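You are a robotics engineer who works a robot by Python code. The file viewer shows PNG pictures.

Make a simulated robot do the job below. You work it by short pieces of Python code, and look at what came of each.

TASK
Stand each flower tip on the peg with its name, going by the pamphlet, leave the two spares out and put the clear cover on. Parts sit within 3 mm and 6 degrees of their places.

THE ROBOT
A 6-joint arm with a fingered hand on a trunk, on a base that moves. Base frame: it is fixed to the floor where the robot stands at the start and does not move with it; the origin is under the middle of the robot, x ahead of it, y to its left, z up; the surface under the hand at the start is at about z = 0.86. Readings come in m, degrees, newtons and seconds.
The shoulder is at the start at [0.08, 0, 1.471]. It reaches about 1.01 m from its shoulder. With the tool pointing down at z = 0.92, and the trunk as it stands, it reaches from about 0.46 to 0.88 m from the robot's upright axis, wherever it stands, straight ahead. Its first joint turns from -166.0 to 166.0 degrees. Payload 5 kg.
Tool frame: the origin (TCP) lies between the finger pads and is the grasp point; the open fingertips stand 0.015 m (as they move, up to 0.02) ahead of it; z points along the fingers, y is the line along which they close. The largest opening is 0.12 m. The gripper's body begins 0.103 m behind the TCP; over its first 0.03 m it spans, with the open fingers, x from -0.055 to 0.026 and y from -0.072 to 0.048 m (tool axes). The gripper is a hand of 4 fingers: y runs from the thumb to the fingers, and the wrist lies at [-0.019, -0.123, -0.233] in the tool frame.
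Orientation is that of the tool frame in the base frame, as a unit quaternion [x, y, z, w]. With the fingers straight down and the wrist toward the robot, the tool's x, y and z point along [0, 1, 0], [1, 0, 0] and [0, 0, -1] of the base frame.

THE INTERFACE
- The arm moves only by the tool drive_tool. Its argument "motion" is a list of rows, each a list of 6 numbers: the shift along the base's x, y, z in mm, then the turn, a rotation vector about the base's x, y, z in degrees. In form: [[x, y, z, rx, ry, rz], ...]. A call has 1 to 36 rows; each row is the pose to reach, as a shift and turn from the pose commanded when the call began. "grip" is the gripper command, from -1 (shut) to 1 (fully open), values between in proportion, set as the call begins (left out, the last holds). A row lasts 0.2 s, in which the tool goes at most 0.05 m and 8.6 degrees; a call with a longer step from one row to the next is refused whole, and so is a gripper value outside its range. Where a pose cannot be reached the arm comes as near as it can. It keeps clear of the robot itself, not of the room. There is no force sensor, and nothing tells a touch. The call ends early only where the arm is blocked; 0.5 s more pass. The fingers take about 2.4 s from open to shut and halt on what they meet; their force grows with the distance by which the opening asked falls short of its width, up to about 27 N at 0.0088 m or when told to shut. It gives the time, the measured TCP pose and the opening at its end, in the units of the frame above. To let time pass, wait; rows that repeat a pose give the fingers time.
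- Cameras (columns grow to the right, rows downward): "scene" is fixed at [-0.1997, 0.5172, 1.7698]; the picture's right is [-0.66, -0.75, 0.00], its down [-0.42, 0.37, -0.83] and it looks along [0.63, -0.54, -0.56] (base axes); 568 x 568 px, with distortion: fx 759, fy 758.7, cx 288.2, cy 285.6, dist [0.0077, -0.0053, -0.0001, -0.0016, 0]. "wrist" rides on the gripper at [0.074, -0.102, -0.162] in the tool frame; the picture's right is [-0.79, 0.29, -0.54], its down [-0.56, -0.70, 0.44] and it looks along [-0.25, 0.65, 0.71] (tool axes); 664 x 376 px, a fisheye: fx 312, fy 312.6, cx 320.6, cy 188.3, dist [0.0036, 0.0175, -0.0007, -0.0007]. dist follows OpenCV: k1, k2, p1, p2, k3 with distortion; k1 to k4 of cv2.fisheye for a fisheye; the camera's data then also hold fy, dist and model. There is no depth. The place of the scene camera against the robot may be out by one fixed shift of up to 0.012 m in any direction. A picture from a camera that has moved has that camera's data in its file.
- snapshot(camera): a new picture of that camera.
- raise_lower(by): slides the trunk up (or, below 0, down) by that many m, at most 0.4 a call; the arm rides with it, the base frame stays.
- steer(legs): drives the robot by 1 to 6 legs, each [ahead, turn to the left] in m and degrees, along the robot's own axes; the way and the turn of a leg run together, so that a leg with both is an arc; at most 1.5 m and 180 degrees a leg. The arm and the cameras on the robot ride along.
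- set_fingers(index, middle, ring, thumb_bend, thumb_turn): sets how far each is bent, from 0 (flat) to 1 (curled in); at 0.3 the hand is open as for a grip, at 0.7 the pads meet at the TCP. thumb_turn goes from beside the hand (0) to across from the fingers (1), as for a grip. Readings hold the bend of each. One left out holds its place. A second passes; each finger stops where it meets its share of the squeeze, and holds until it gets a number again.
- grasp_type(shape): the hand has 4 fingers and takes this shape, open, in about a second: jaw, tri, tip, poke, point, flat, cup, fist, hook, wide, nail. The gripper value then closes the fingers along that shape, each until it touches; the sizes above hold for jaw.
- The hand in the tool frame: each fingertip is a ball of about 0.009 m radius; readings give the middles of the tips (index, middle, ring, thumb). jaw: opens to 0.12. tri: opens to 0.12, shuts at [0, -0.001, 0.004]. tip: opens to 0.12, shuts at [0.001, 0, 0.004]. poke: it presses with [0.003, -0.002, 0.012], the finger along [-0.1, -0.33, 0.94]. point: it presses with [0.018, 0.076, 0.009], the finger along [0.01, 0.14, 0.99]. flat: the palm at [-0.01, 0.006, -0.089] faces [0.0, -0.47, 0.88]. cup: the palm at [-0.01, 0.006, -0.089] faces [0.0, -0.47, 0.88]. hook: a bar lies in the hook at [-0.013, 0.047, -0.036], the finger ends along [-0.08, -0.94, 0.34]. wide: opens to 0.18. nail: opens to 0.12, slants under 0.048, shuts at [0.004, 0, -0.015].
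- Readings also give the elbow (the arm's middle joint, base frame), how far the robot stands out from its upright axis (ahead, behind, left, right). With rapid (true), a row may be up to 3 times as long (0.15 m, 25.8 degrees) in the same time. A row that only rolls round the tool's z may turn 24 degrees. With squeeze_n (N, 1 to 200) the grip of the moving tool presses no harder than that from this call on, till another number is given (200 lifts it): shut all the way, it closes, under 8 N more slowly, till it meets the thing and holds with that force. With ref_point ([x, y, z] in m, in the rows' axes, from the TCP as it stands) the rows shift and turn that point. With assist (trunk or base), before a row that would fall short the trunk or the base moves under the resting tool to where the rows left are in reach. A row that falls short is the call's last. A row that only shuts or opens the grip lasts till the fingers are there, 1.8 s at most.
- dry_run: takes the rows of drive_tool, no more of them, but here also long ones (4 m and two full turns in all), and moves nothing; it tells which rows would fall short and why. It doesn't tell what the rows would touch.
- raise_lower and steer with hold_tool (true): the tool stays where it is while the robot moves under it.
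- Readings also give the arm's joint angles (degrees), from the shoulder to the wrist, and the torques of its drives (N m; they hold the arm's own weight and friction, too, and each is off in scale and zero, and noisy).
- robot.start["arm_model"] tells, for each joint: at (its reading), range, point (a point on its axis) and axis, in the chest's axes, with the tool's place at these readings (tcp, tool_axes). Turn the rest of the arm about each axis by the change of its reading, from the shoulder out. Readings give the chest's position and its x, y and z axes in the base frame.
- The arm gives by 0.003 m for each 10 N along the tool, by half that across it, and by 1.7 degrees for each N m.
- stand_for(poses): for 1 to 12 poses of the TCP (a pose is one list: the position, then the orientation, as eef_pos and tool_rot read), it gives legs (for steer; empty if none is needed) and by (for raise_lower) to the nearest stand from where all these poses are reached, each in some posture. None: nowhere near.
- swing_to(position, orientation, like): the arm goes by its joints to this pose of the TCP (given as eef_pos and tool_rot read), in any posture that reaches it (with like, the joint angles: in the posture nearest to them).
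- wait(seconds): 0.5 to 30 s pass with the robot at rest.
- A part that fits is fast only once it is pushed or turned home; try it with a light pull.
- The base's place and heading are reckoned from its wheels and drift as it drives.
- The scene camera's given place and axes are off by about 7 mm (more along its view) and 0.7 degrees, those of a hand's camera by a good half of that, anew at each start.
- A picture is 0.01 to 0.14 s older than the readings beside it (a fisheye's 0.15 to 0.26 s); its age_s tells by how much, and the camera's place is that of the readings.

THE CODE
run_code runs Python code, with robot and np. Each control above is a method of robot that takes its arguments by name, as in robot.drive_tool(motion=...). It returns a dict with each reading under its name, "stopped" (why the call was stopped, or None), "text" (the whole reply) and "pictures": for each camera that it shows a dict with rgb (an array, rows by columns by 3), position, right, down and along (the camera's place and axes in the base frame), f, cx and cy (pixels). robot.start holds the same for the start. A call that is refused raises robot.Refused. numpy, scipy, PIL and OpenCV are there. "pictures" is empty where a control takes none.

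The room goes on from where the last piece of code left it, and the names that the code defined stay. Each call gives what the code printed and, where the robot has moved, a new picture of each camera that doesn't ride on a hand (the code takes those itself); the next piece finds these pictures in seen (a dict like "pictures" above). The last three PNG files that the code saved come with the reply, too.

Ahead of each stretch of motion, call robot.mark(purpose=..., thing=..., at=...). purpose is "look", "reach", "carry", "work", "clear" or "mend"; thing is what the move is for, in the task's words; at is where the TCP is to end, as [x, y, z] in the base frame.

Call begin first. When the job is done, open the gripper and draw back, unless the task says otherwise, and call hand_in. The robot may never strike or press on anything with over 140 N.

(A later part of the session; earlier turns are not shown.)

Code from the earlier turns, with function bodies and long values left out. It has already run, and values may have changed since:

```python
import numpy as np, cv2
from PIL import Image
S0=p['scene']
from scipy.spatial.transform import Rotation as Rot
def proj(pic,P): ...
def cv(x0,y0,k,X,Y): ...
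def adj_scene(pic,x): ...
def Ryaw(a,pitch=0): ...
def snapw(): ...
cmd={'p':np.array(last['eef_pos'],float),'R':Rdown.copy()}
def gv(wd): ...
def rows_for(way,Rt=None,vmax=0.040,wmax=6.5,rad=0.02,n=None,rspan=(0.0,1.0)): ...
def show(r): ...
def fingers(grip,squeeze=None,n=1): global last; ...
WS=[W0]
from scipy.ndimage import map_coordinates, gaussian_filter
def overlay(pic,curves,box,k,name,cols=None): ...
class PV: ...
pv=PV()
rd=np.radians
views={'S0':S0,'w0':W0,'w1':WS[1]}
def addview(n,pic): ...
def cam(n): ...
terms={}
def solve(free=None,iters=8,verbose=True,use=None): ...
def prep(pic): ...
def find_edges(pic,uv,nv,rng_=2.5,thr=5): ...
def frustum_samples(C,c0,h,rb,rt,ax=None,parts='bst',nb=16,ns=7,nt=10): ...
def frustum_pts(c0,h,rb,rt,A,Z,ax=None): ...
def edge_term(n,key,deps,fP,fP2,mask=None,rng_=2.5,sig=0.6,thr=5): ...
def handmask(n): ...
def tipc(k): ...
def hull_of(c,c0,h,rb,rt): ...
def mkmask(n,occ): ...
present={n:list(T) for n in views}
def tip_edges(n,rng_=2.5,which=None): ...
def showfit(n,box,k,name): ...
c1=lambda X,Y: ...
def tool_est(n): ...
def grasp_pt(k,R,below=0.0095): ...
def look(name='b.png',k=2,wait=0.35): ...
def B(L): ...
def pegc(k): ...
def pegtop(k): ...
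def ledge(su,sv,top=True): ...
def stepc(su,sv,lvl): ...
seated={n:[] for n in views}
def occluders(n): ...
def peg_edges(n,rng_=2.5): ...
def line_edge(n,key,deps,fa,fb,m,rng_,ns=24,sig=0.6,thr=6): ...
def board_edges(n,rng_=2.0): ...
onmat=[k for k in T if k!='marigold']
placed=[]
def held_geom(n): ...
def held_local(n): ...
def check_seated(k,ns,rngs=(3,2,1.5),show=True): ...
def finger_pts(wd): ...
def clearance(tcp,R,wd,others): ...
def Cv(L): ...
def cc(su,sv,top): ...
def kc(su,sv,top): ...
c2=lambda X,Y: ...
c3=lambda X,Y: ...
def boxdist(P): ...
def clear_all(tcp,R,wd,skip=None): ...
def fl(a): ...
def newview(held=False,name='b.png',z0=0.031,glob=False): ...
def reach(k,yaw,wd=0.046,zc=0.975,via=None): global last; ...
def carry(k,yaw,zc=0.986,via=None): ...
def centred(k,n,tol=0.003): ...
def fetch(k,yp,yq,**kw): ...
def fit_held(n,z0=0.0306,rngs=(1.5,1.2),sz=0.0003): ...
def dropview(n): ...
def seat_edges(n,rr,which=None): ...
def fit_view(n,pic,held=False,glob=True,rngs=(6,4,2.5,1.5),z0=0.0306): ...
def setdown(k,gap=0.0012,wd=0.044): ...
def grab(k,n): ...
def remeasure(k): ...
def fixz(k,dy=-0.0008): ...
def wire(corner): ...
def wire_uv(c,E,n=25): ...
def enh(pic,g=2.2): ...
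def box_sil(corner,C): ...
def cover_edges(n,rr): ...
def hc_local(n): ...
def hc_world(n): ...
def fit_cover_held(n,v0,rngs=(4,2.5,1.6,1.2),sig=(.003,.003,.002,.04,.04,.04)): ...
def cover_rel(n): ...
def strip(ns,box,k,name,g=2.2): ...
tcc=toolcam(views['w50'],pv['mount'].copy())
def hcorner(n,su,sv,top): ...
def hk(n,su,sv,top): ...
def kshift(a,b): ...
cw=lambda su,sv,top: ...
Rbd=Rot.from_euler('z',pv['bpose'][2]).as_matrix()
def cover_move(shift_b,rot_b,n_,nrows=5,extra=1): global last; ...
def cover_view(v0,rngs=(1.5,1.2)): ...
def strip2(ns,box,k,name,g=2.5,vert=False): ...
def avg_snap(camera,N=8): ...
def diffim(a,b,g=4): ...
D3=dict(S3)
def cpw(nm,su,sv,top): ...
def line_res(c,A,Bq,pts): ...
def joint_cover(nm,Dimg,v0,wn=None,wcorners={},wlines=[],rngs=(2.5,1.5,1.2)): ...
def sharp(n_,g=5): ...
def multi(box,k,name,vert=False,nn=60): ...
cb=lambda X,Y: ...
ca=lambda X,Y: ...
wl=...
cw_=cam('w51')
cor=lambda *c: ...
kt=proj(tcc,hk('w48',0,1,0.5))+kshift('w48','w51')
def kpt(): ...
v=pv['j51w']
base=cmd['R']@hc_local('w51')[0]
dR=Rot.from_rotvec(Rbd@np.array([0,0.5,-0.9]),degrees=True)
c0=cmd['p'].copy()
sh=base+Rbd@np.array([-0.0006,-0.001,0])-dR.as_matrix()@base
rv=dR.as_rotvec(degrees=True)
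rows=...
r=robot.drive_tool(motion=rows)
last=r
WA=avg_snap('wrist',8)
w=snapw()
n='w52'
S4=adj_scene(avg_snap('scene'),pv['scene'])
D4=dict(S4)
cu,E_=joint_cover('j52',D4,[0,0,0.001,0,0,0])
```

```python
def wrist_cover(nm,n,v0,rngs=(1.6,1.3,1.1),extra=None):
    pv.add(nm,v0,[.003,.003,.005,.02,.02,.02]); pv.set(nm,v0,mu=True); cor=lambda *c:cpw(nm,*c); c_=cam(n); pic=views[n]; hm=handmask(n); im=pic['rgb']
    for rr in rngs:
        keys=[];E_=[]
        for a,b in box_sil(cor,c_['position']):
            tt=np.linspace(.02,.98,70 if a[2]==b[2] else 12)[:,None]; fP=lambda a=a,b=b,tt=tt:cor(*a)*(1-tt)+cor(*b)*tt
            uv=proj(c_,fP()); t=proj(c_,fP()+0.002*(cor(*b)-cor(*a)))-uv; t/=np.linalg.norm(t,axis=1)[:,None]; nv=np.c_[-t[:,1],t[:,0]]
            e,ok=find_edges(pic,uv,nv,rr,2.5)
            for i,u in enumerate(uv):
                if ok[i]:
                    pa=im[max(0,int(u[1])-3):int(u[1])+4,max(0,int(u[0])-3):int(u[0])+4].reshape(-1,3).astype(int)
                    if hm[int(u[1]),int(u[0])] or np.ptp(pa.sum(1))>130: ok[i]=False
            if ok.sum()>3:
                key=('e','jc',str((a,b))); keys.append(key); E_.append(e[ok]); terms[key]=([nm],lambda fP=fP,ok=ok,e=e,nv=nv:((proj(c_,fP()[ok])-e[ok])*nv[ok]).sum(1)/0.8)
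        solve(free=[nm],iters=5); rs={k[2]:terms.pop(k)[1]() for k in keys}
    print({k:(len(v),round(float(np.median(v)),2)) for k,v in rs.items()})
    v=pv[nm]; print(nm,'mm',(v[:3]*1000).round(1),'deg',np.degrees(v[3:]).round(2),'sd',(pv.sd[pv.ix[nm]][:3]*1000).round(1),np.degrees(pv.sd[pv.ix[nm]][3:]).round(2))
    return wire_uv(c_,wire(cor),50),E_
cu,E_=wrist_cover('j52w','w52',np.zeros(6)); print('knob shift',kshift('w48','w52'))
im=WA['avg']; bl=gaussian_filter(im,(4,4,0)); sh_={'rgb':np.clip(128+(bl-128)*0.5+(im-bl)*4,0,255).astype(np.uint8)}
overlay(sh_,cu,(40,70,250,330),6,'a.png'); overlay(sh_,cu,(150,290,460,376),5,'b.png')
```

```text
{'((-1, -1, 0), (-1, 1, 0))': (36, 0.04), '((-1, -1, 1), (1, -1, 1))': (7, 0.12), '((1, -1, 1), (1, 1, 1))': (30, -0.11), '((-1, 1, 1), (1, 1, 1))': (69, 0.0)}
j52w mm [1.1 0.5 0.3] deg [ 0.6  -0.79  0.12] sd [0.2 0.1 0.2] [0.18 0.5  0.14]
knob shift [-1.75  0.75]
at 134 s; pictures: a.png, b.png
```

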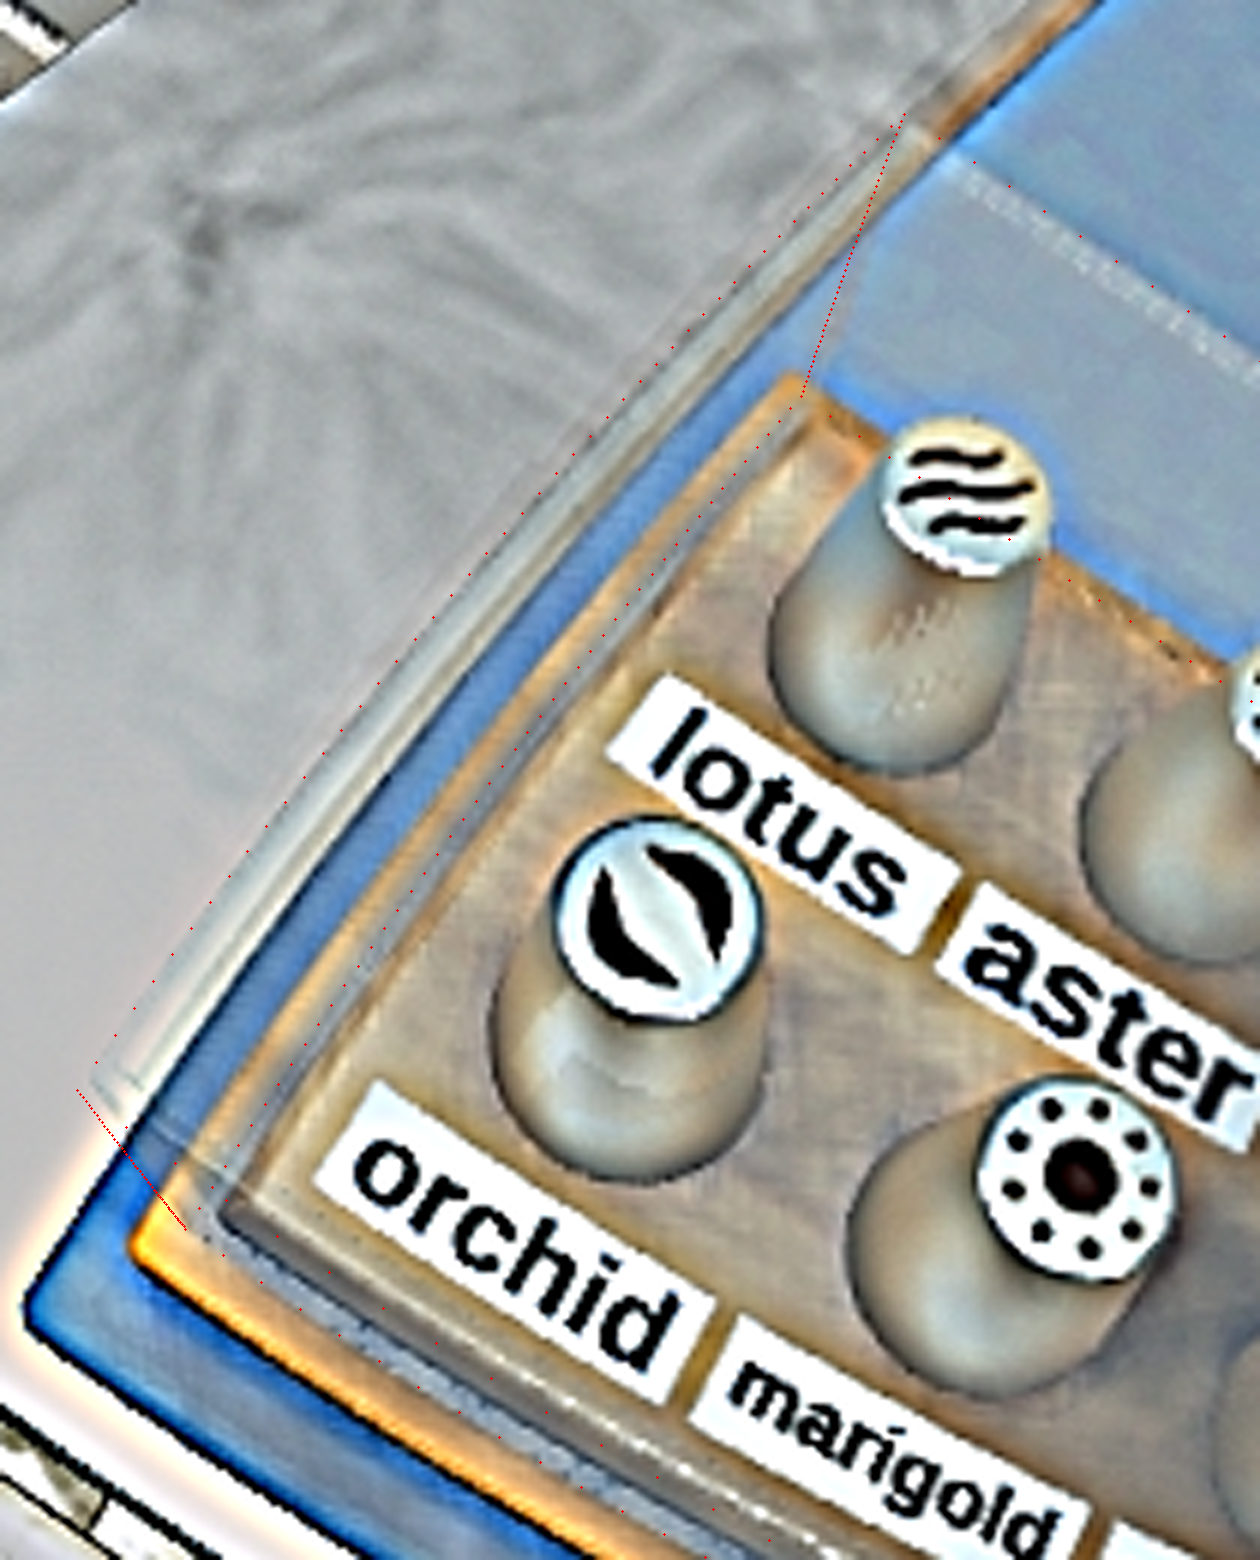

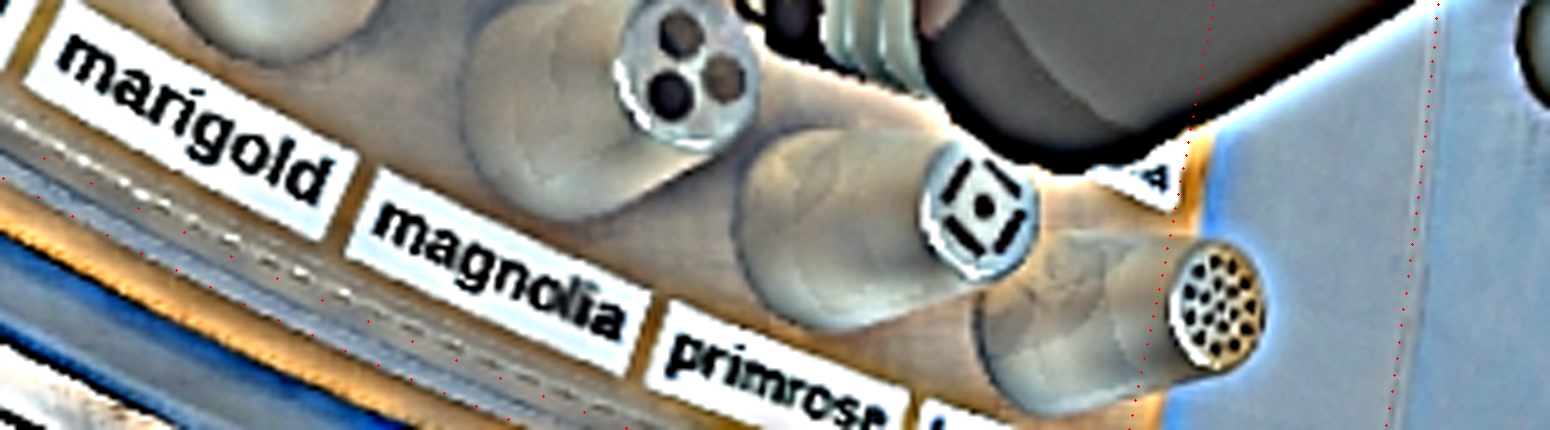

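```python
end=np.array([0.52,-0.20,1.10])
robot.mark(purpose='clear',thing='clear cover',at=fl(end))
r=fingers(gv(0.044))
c0=cmd['p'].copy()
rows,pe,Re=rows_for([[c0[0],c0[1],1.07],end],Ryaw(-8),rad=0.05,rspan=(0.3,1.0),vmax=0.04); rows.append(rows[-1])
r=robot.drive_tool(motion=rows,grip=1); last=r; cmd['p']=pe; cmd['R']=Re; show(r)
WA=avg_snap('wrist',8); w=snapw(); w['rgb']=WA['rgb']; WS.append(w); n='w53'; addview(n,w); present[n]=list(onmat); seated[n]=list(placed)
pv.sg[pv.ix['v_'+n]]=[.002,.002,.002]+[rd(.25)]*3
for rr in (4,2.5,1.5):
    board_edges(n,min(rr,2.)); seat_edges(n,rr); tip_edges(n,rr); solve(free=['v_'+n],iters=3)
cu,E_=wrist_cover('j53w',n,np.zeros(6))
Image.fromarray(cv2.resize(w['rgb'],None,fx=2,fy=2,interpolation=cv2.INTER_CUBIC)).save('b.png')
overlay(enh(w,1.6),wire_uv(cam(n),wire(lambda *c:cpw('jseat',*c)),30),(0,90,330,376),5,'a.png')
S5=adj_scene(avg_snap('scene'),pv['scene'])
overlay(enh(S5,1.6),wire_uv(S5,wire(lambda *c:cpw('jseat',*c)),20),(135,290,375,545),6,'c.png')
```

```text
t 135.9 pos [0.498, -0.0155, 0.9721] err mm [-3.9  1.3 -0.5] rot err [-0.27  0.3  -0.06] w 0.049 stopped None 
  tips [[0.0109, 0.0302, 0.0055], [-0.0117, 0.0301, 0.0043], [-0.0328, -0.0074, -0.0658], [-0.0003, -0.0387, 0.0034]] q [7.1, -7.4, 0.0, 128.8, 5.3, -84.2, -8.7] chest [0.0005, -0.0008, 1.4699]
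t 138.8 pos [0.5176, -0.1983, 1.1001] err mm [-2.4  1.7  0.1] rot err [ 0.16 -0.01 -0.03] w 0.1161 stopped None 
  tips [[0.0107, 0.0693, 0.0038], [-0.0105, 0.0692, 0.0038], [-0.0328, -0.0074, -0.0658], [0.0007, -0.0704, 0.0019]] q [32.7, 14.2, 0.0, 129.0, 15.5, -108.2, -15.1] chest [0.0008, -0.0008, 1.4699]
wrist noise 5.81622580844252 [np.float64(160.4), np.float64(174.2), np.float64(159.8), np.float64(167.3), np.float64(167.4), np.float64(165.3), np.float64(166.8), np.float64(154.2)]
{'((-1, -1, 1), (1, -1, 1))': (45, -0.01), '((1, -1, 1), (1, 1, 1))': (10, 0.03), '((-1, 1, 1), (1, 1, 1))': (6, 0.04)}
j53w mm [ 0.7 -0.9  0.4] deg [0.82 0.56 0.2 ] sd [1.3 0.2 1.7] [0.59 0.92 0.26]
scene noise 0.7013874453442943 [np.float64(157.8), np.float64(157.8), np.float64(157.8), np.float64(157.8), np.float64(157.8), np.float64(157.8), np.float64(157.8), np.float64(157.8)]
at 139 s; pictures: scene, b.png, a.png, c.png
```

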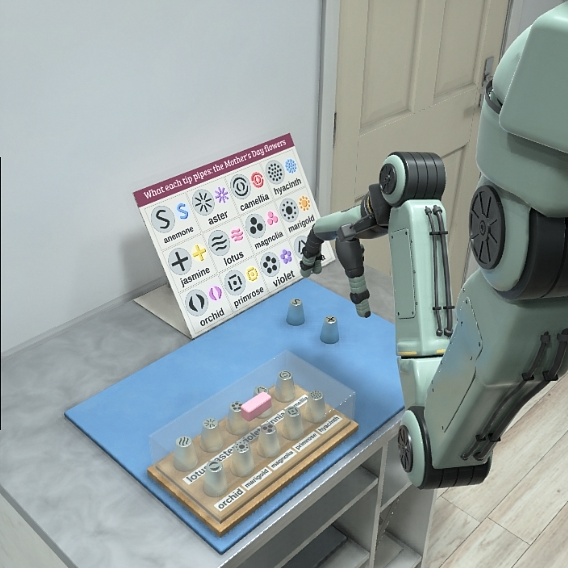

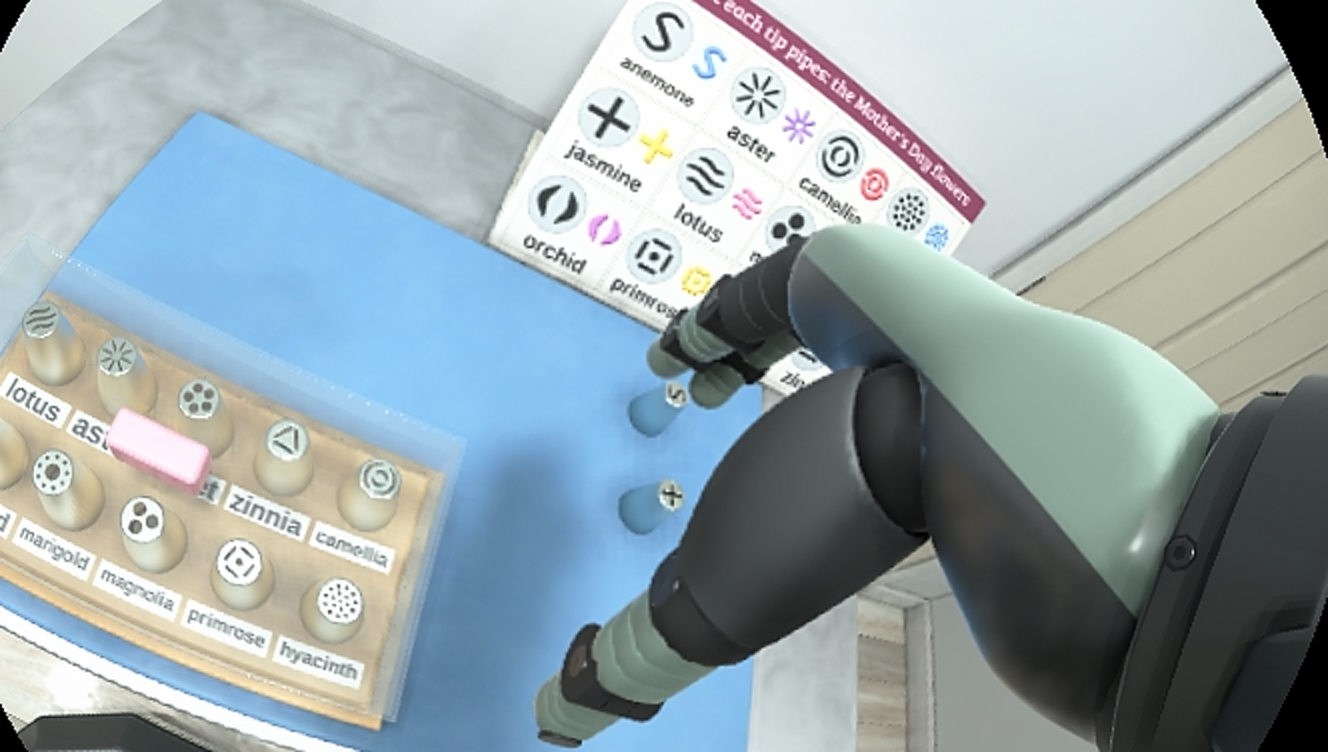

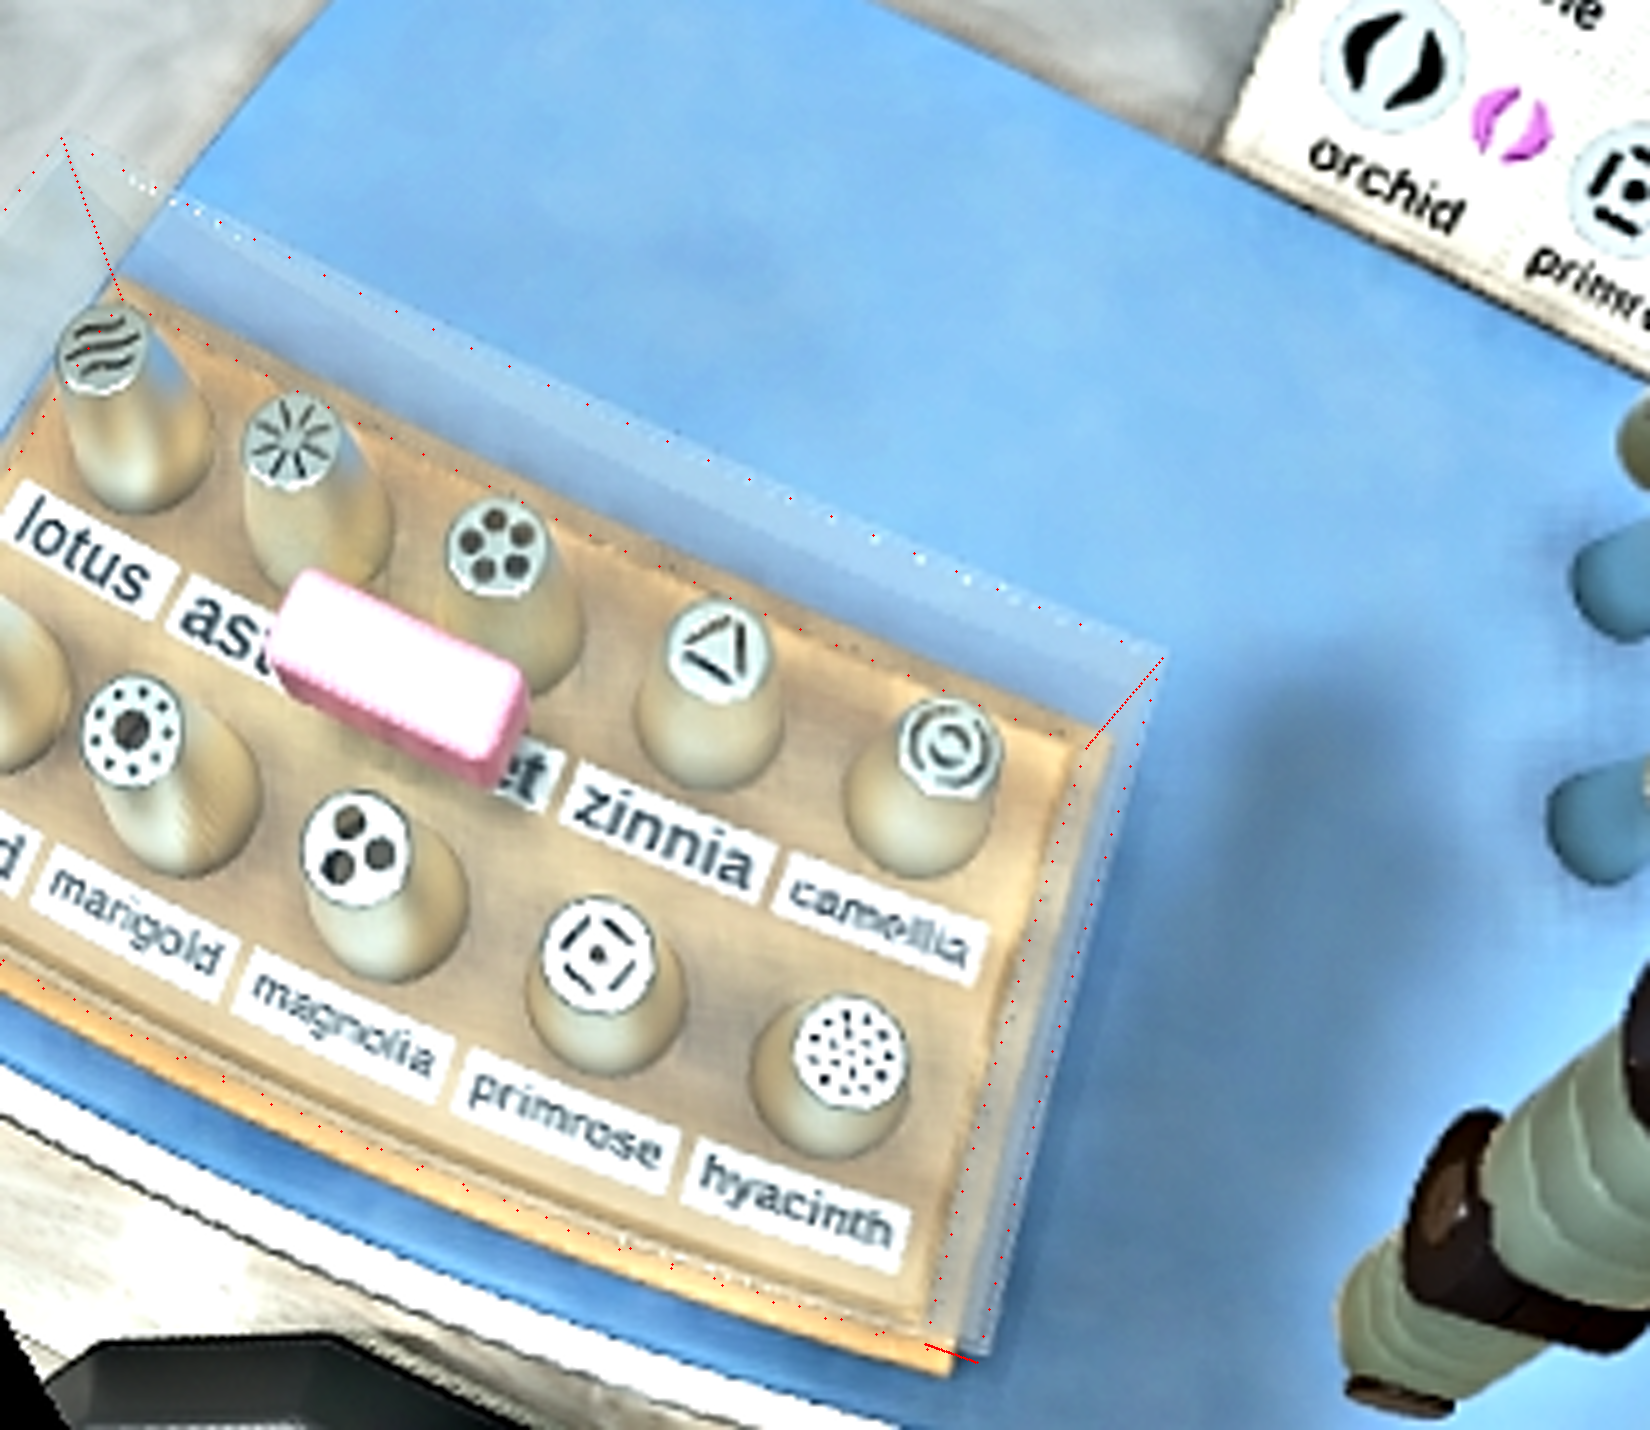

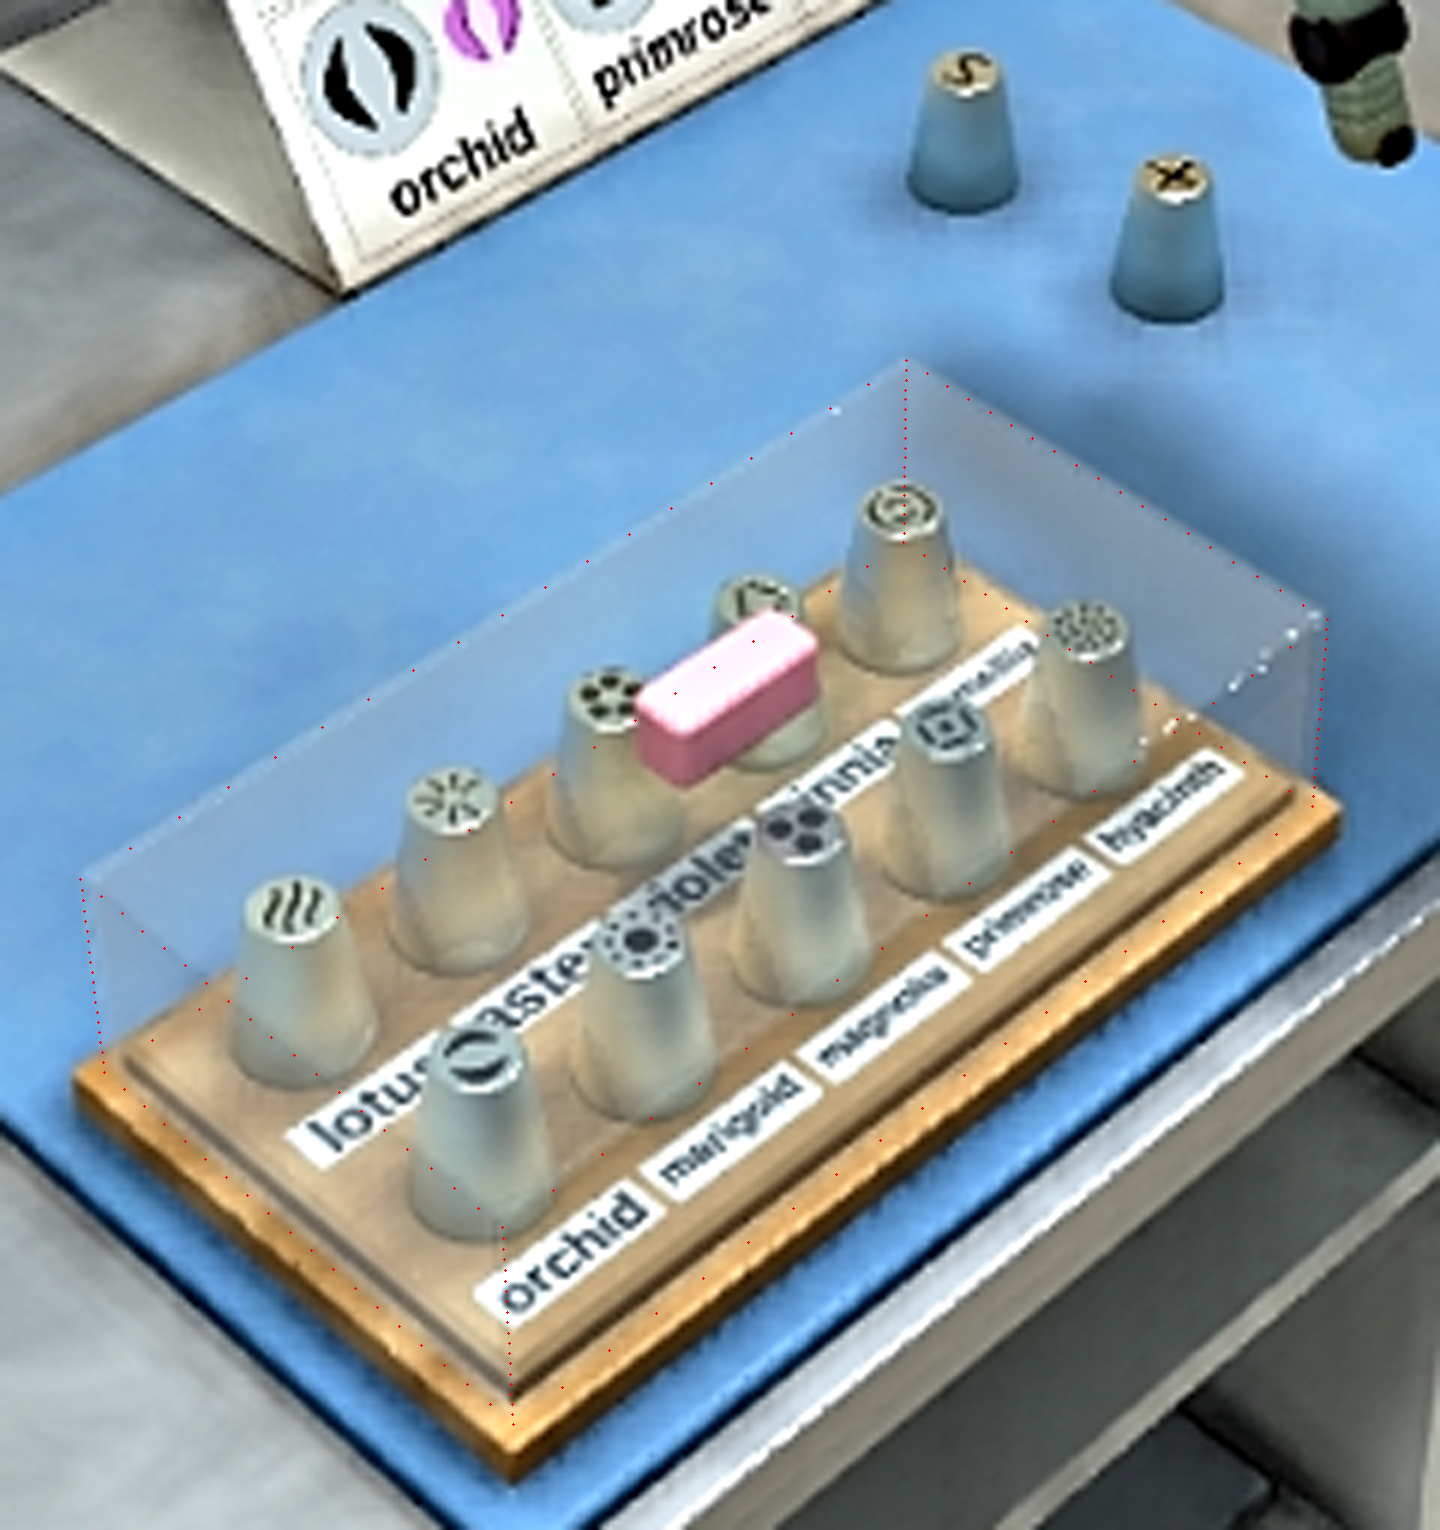

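Request:
hand_in()

```text
Handed in.
```

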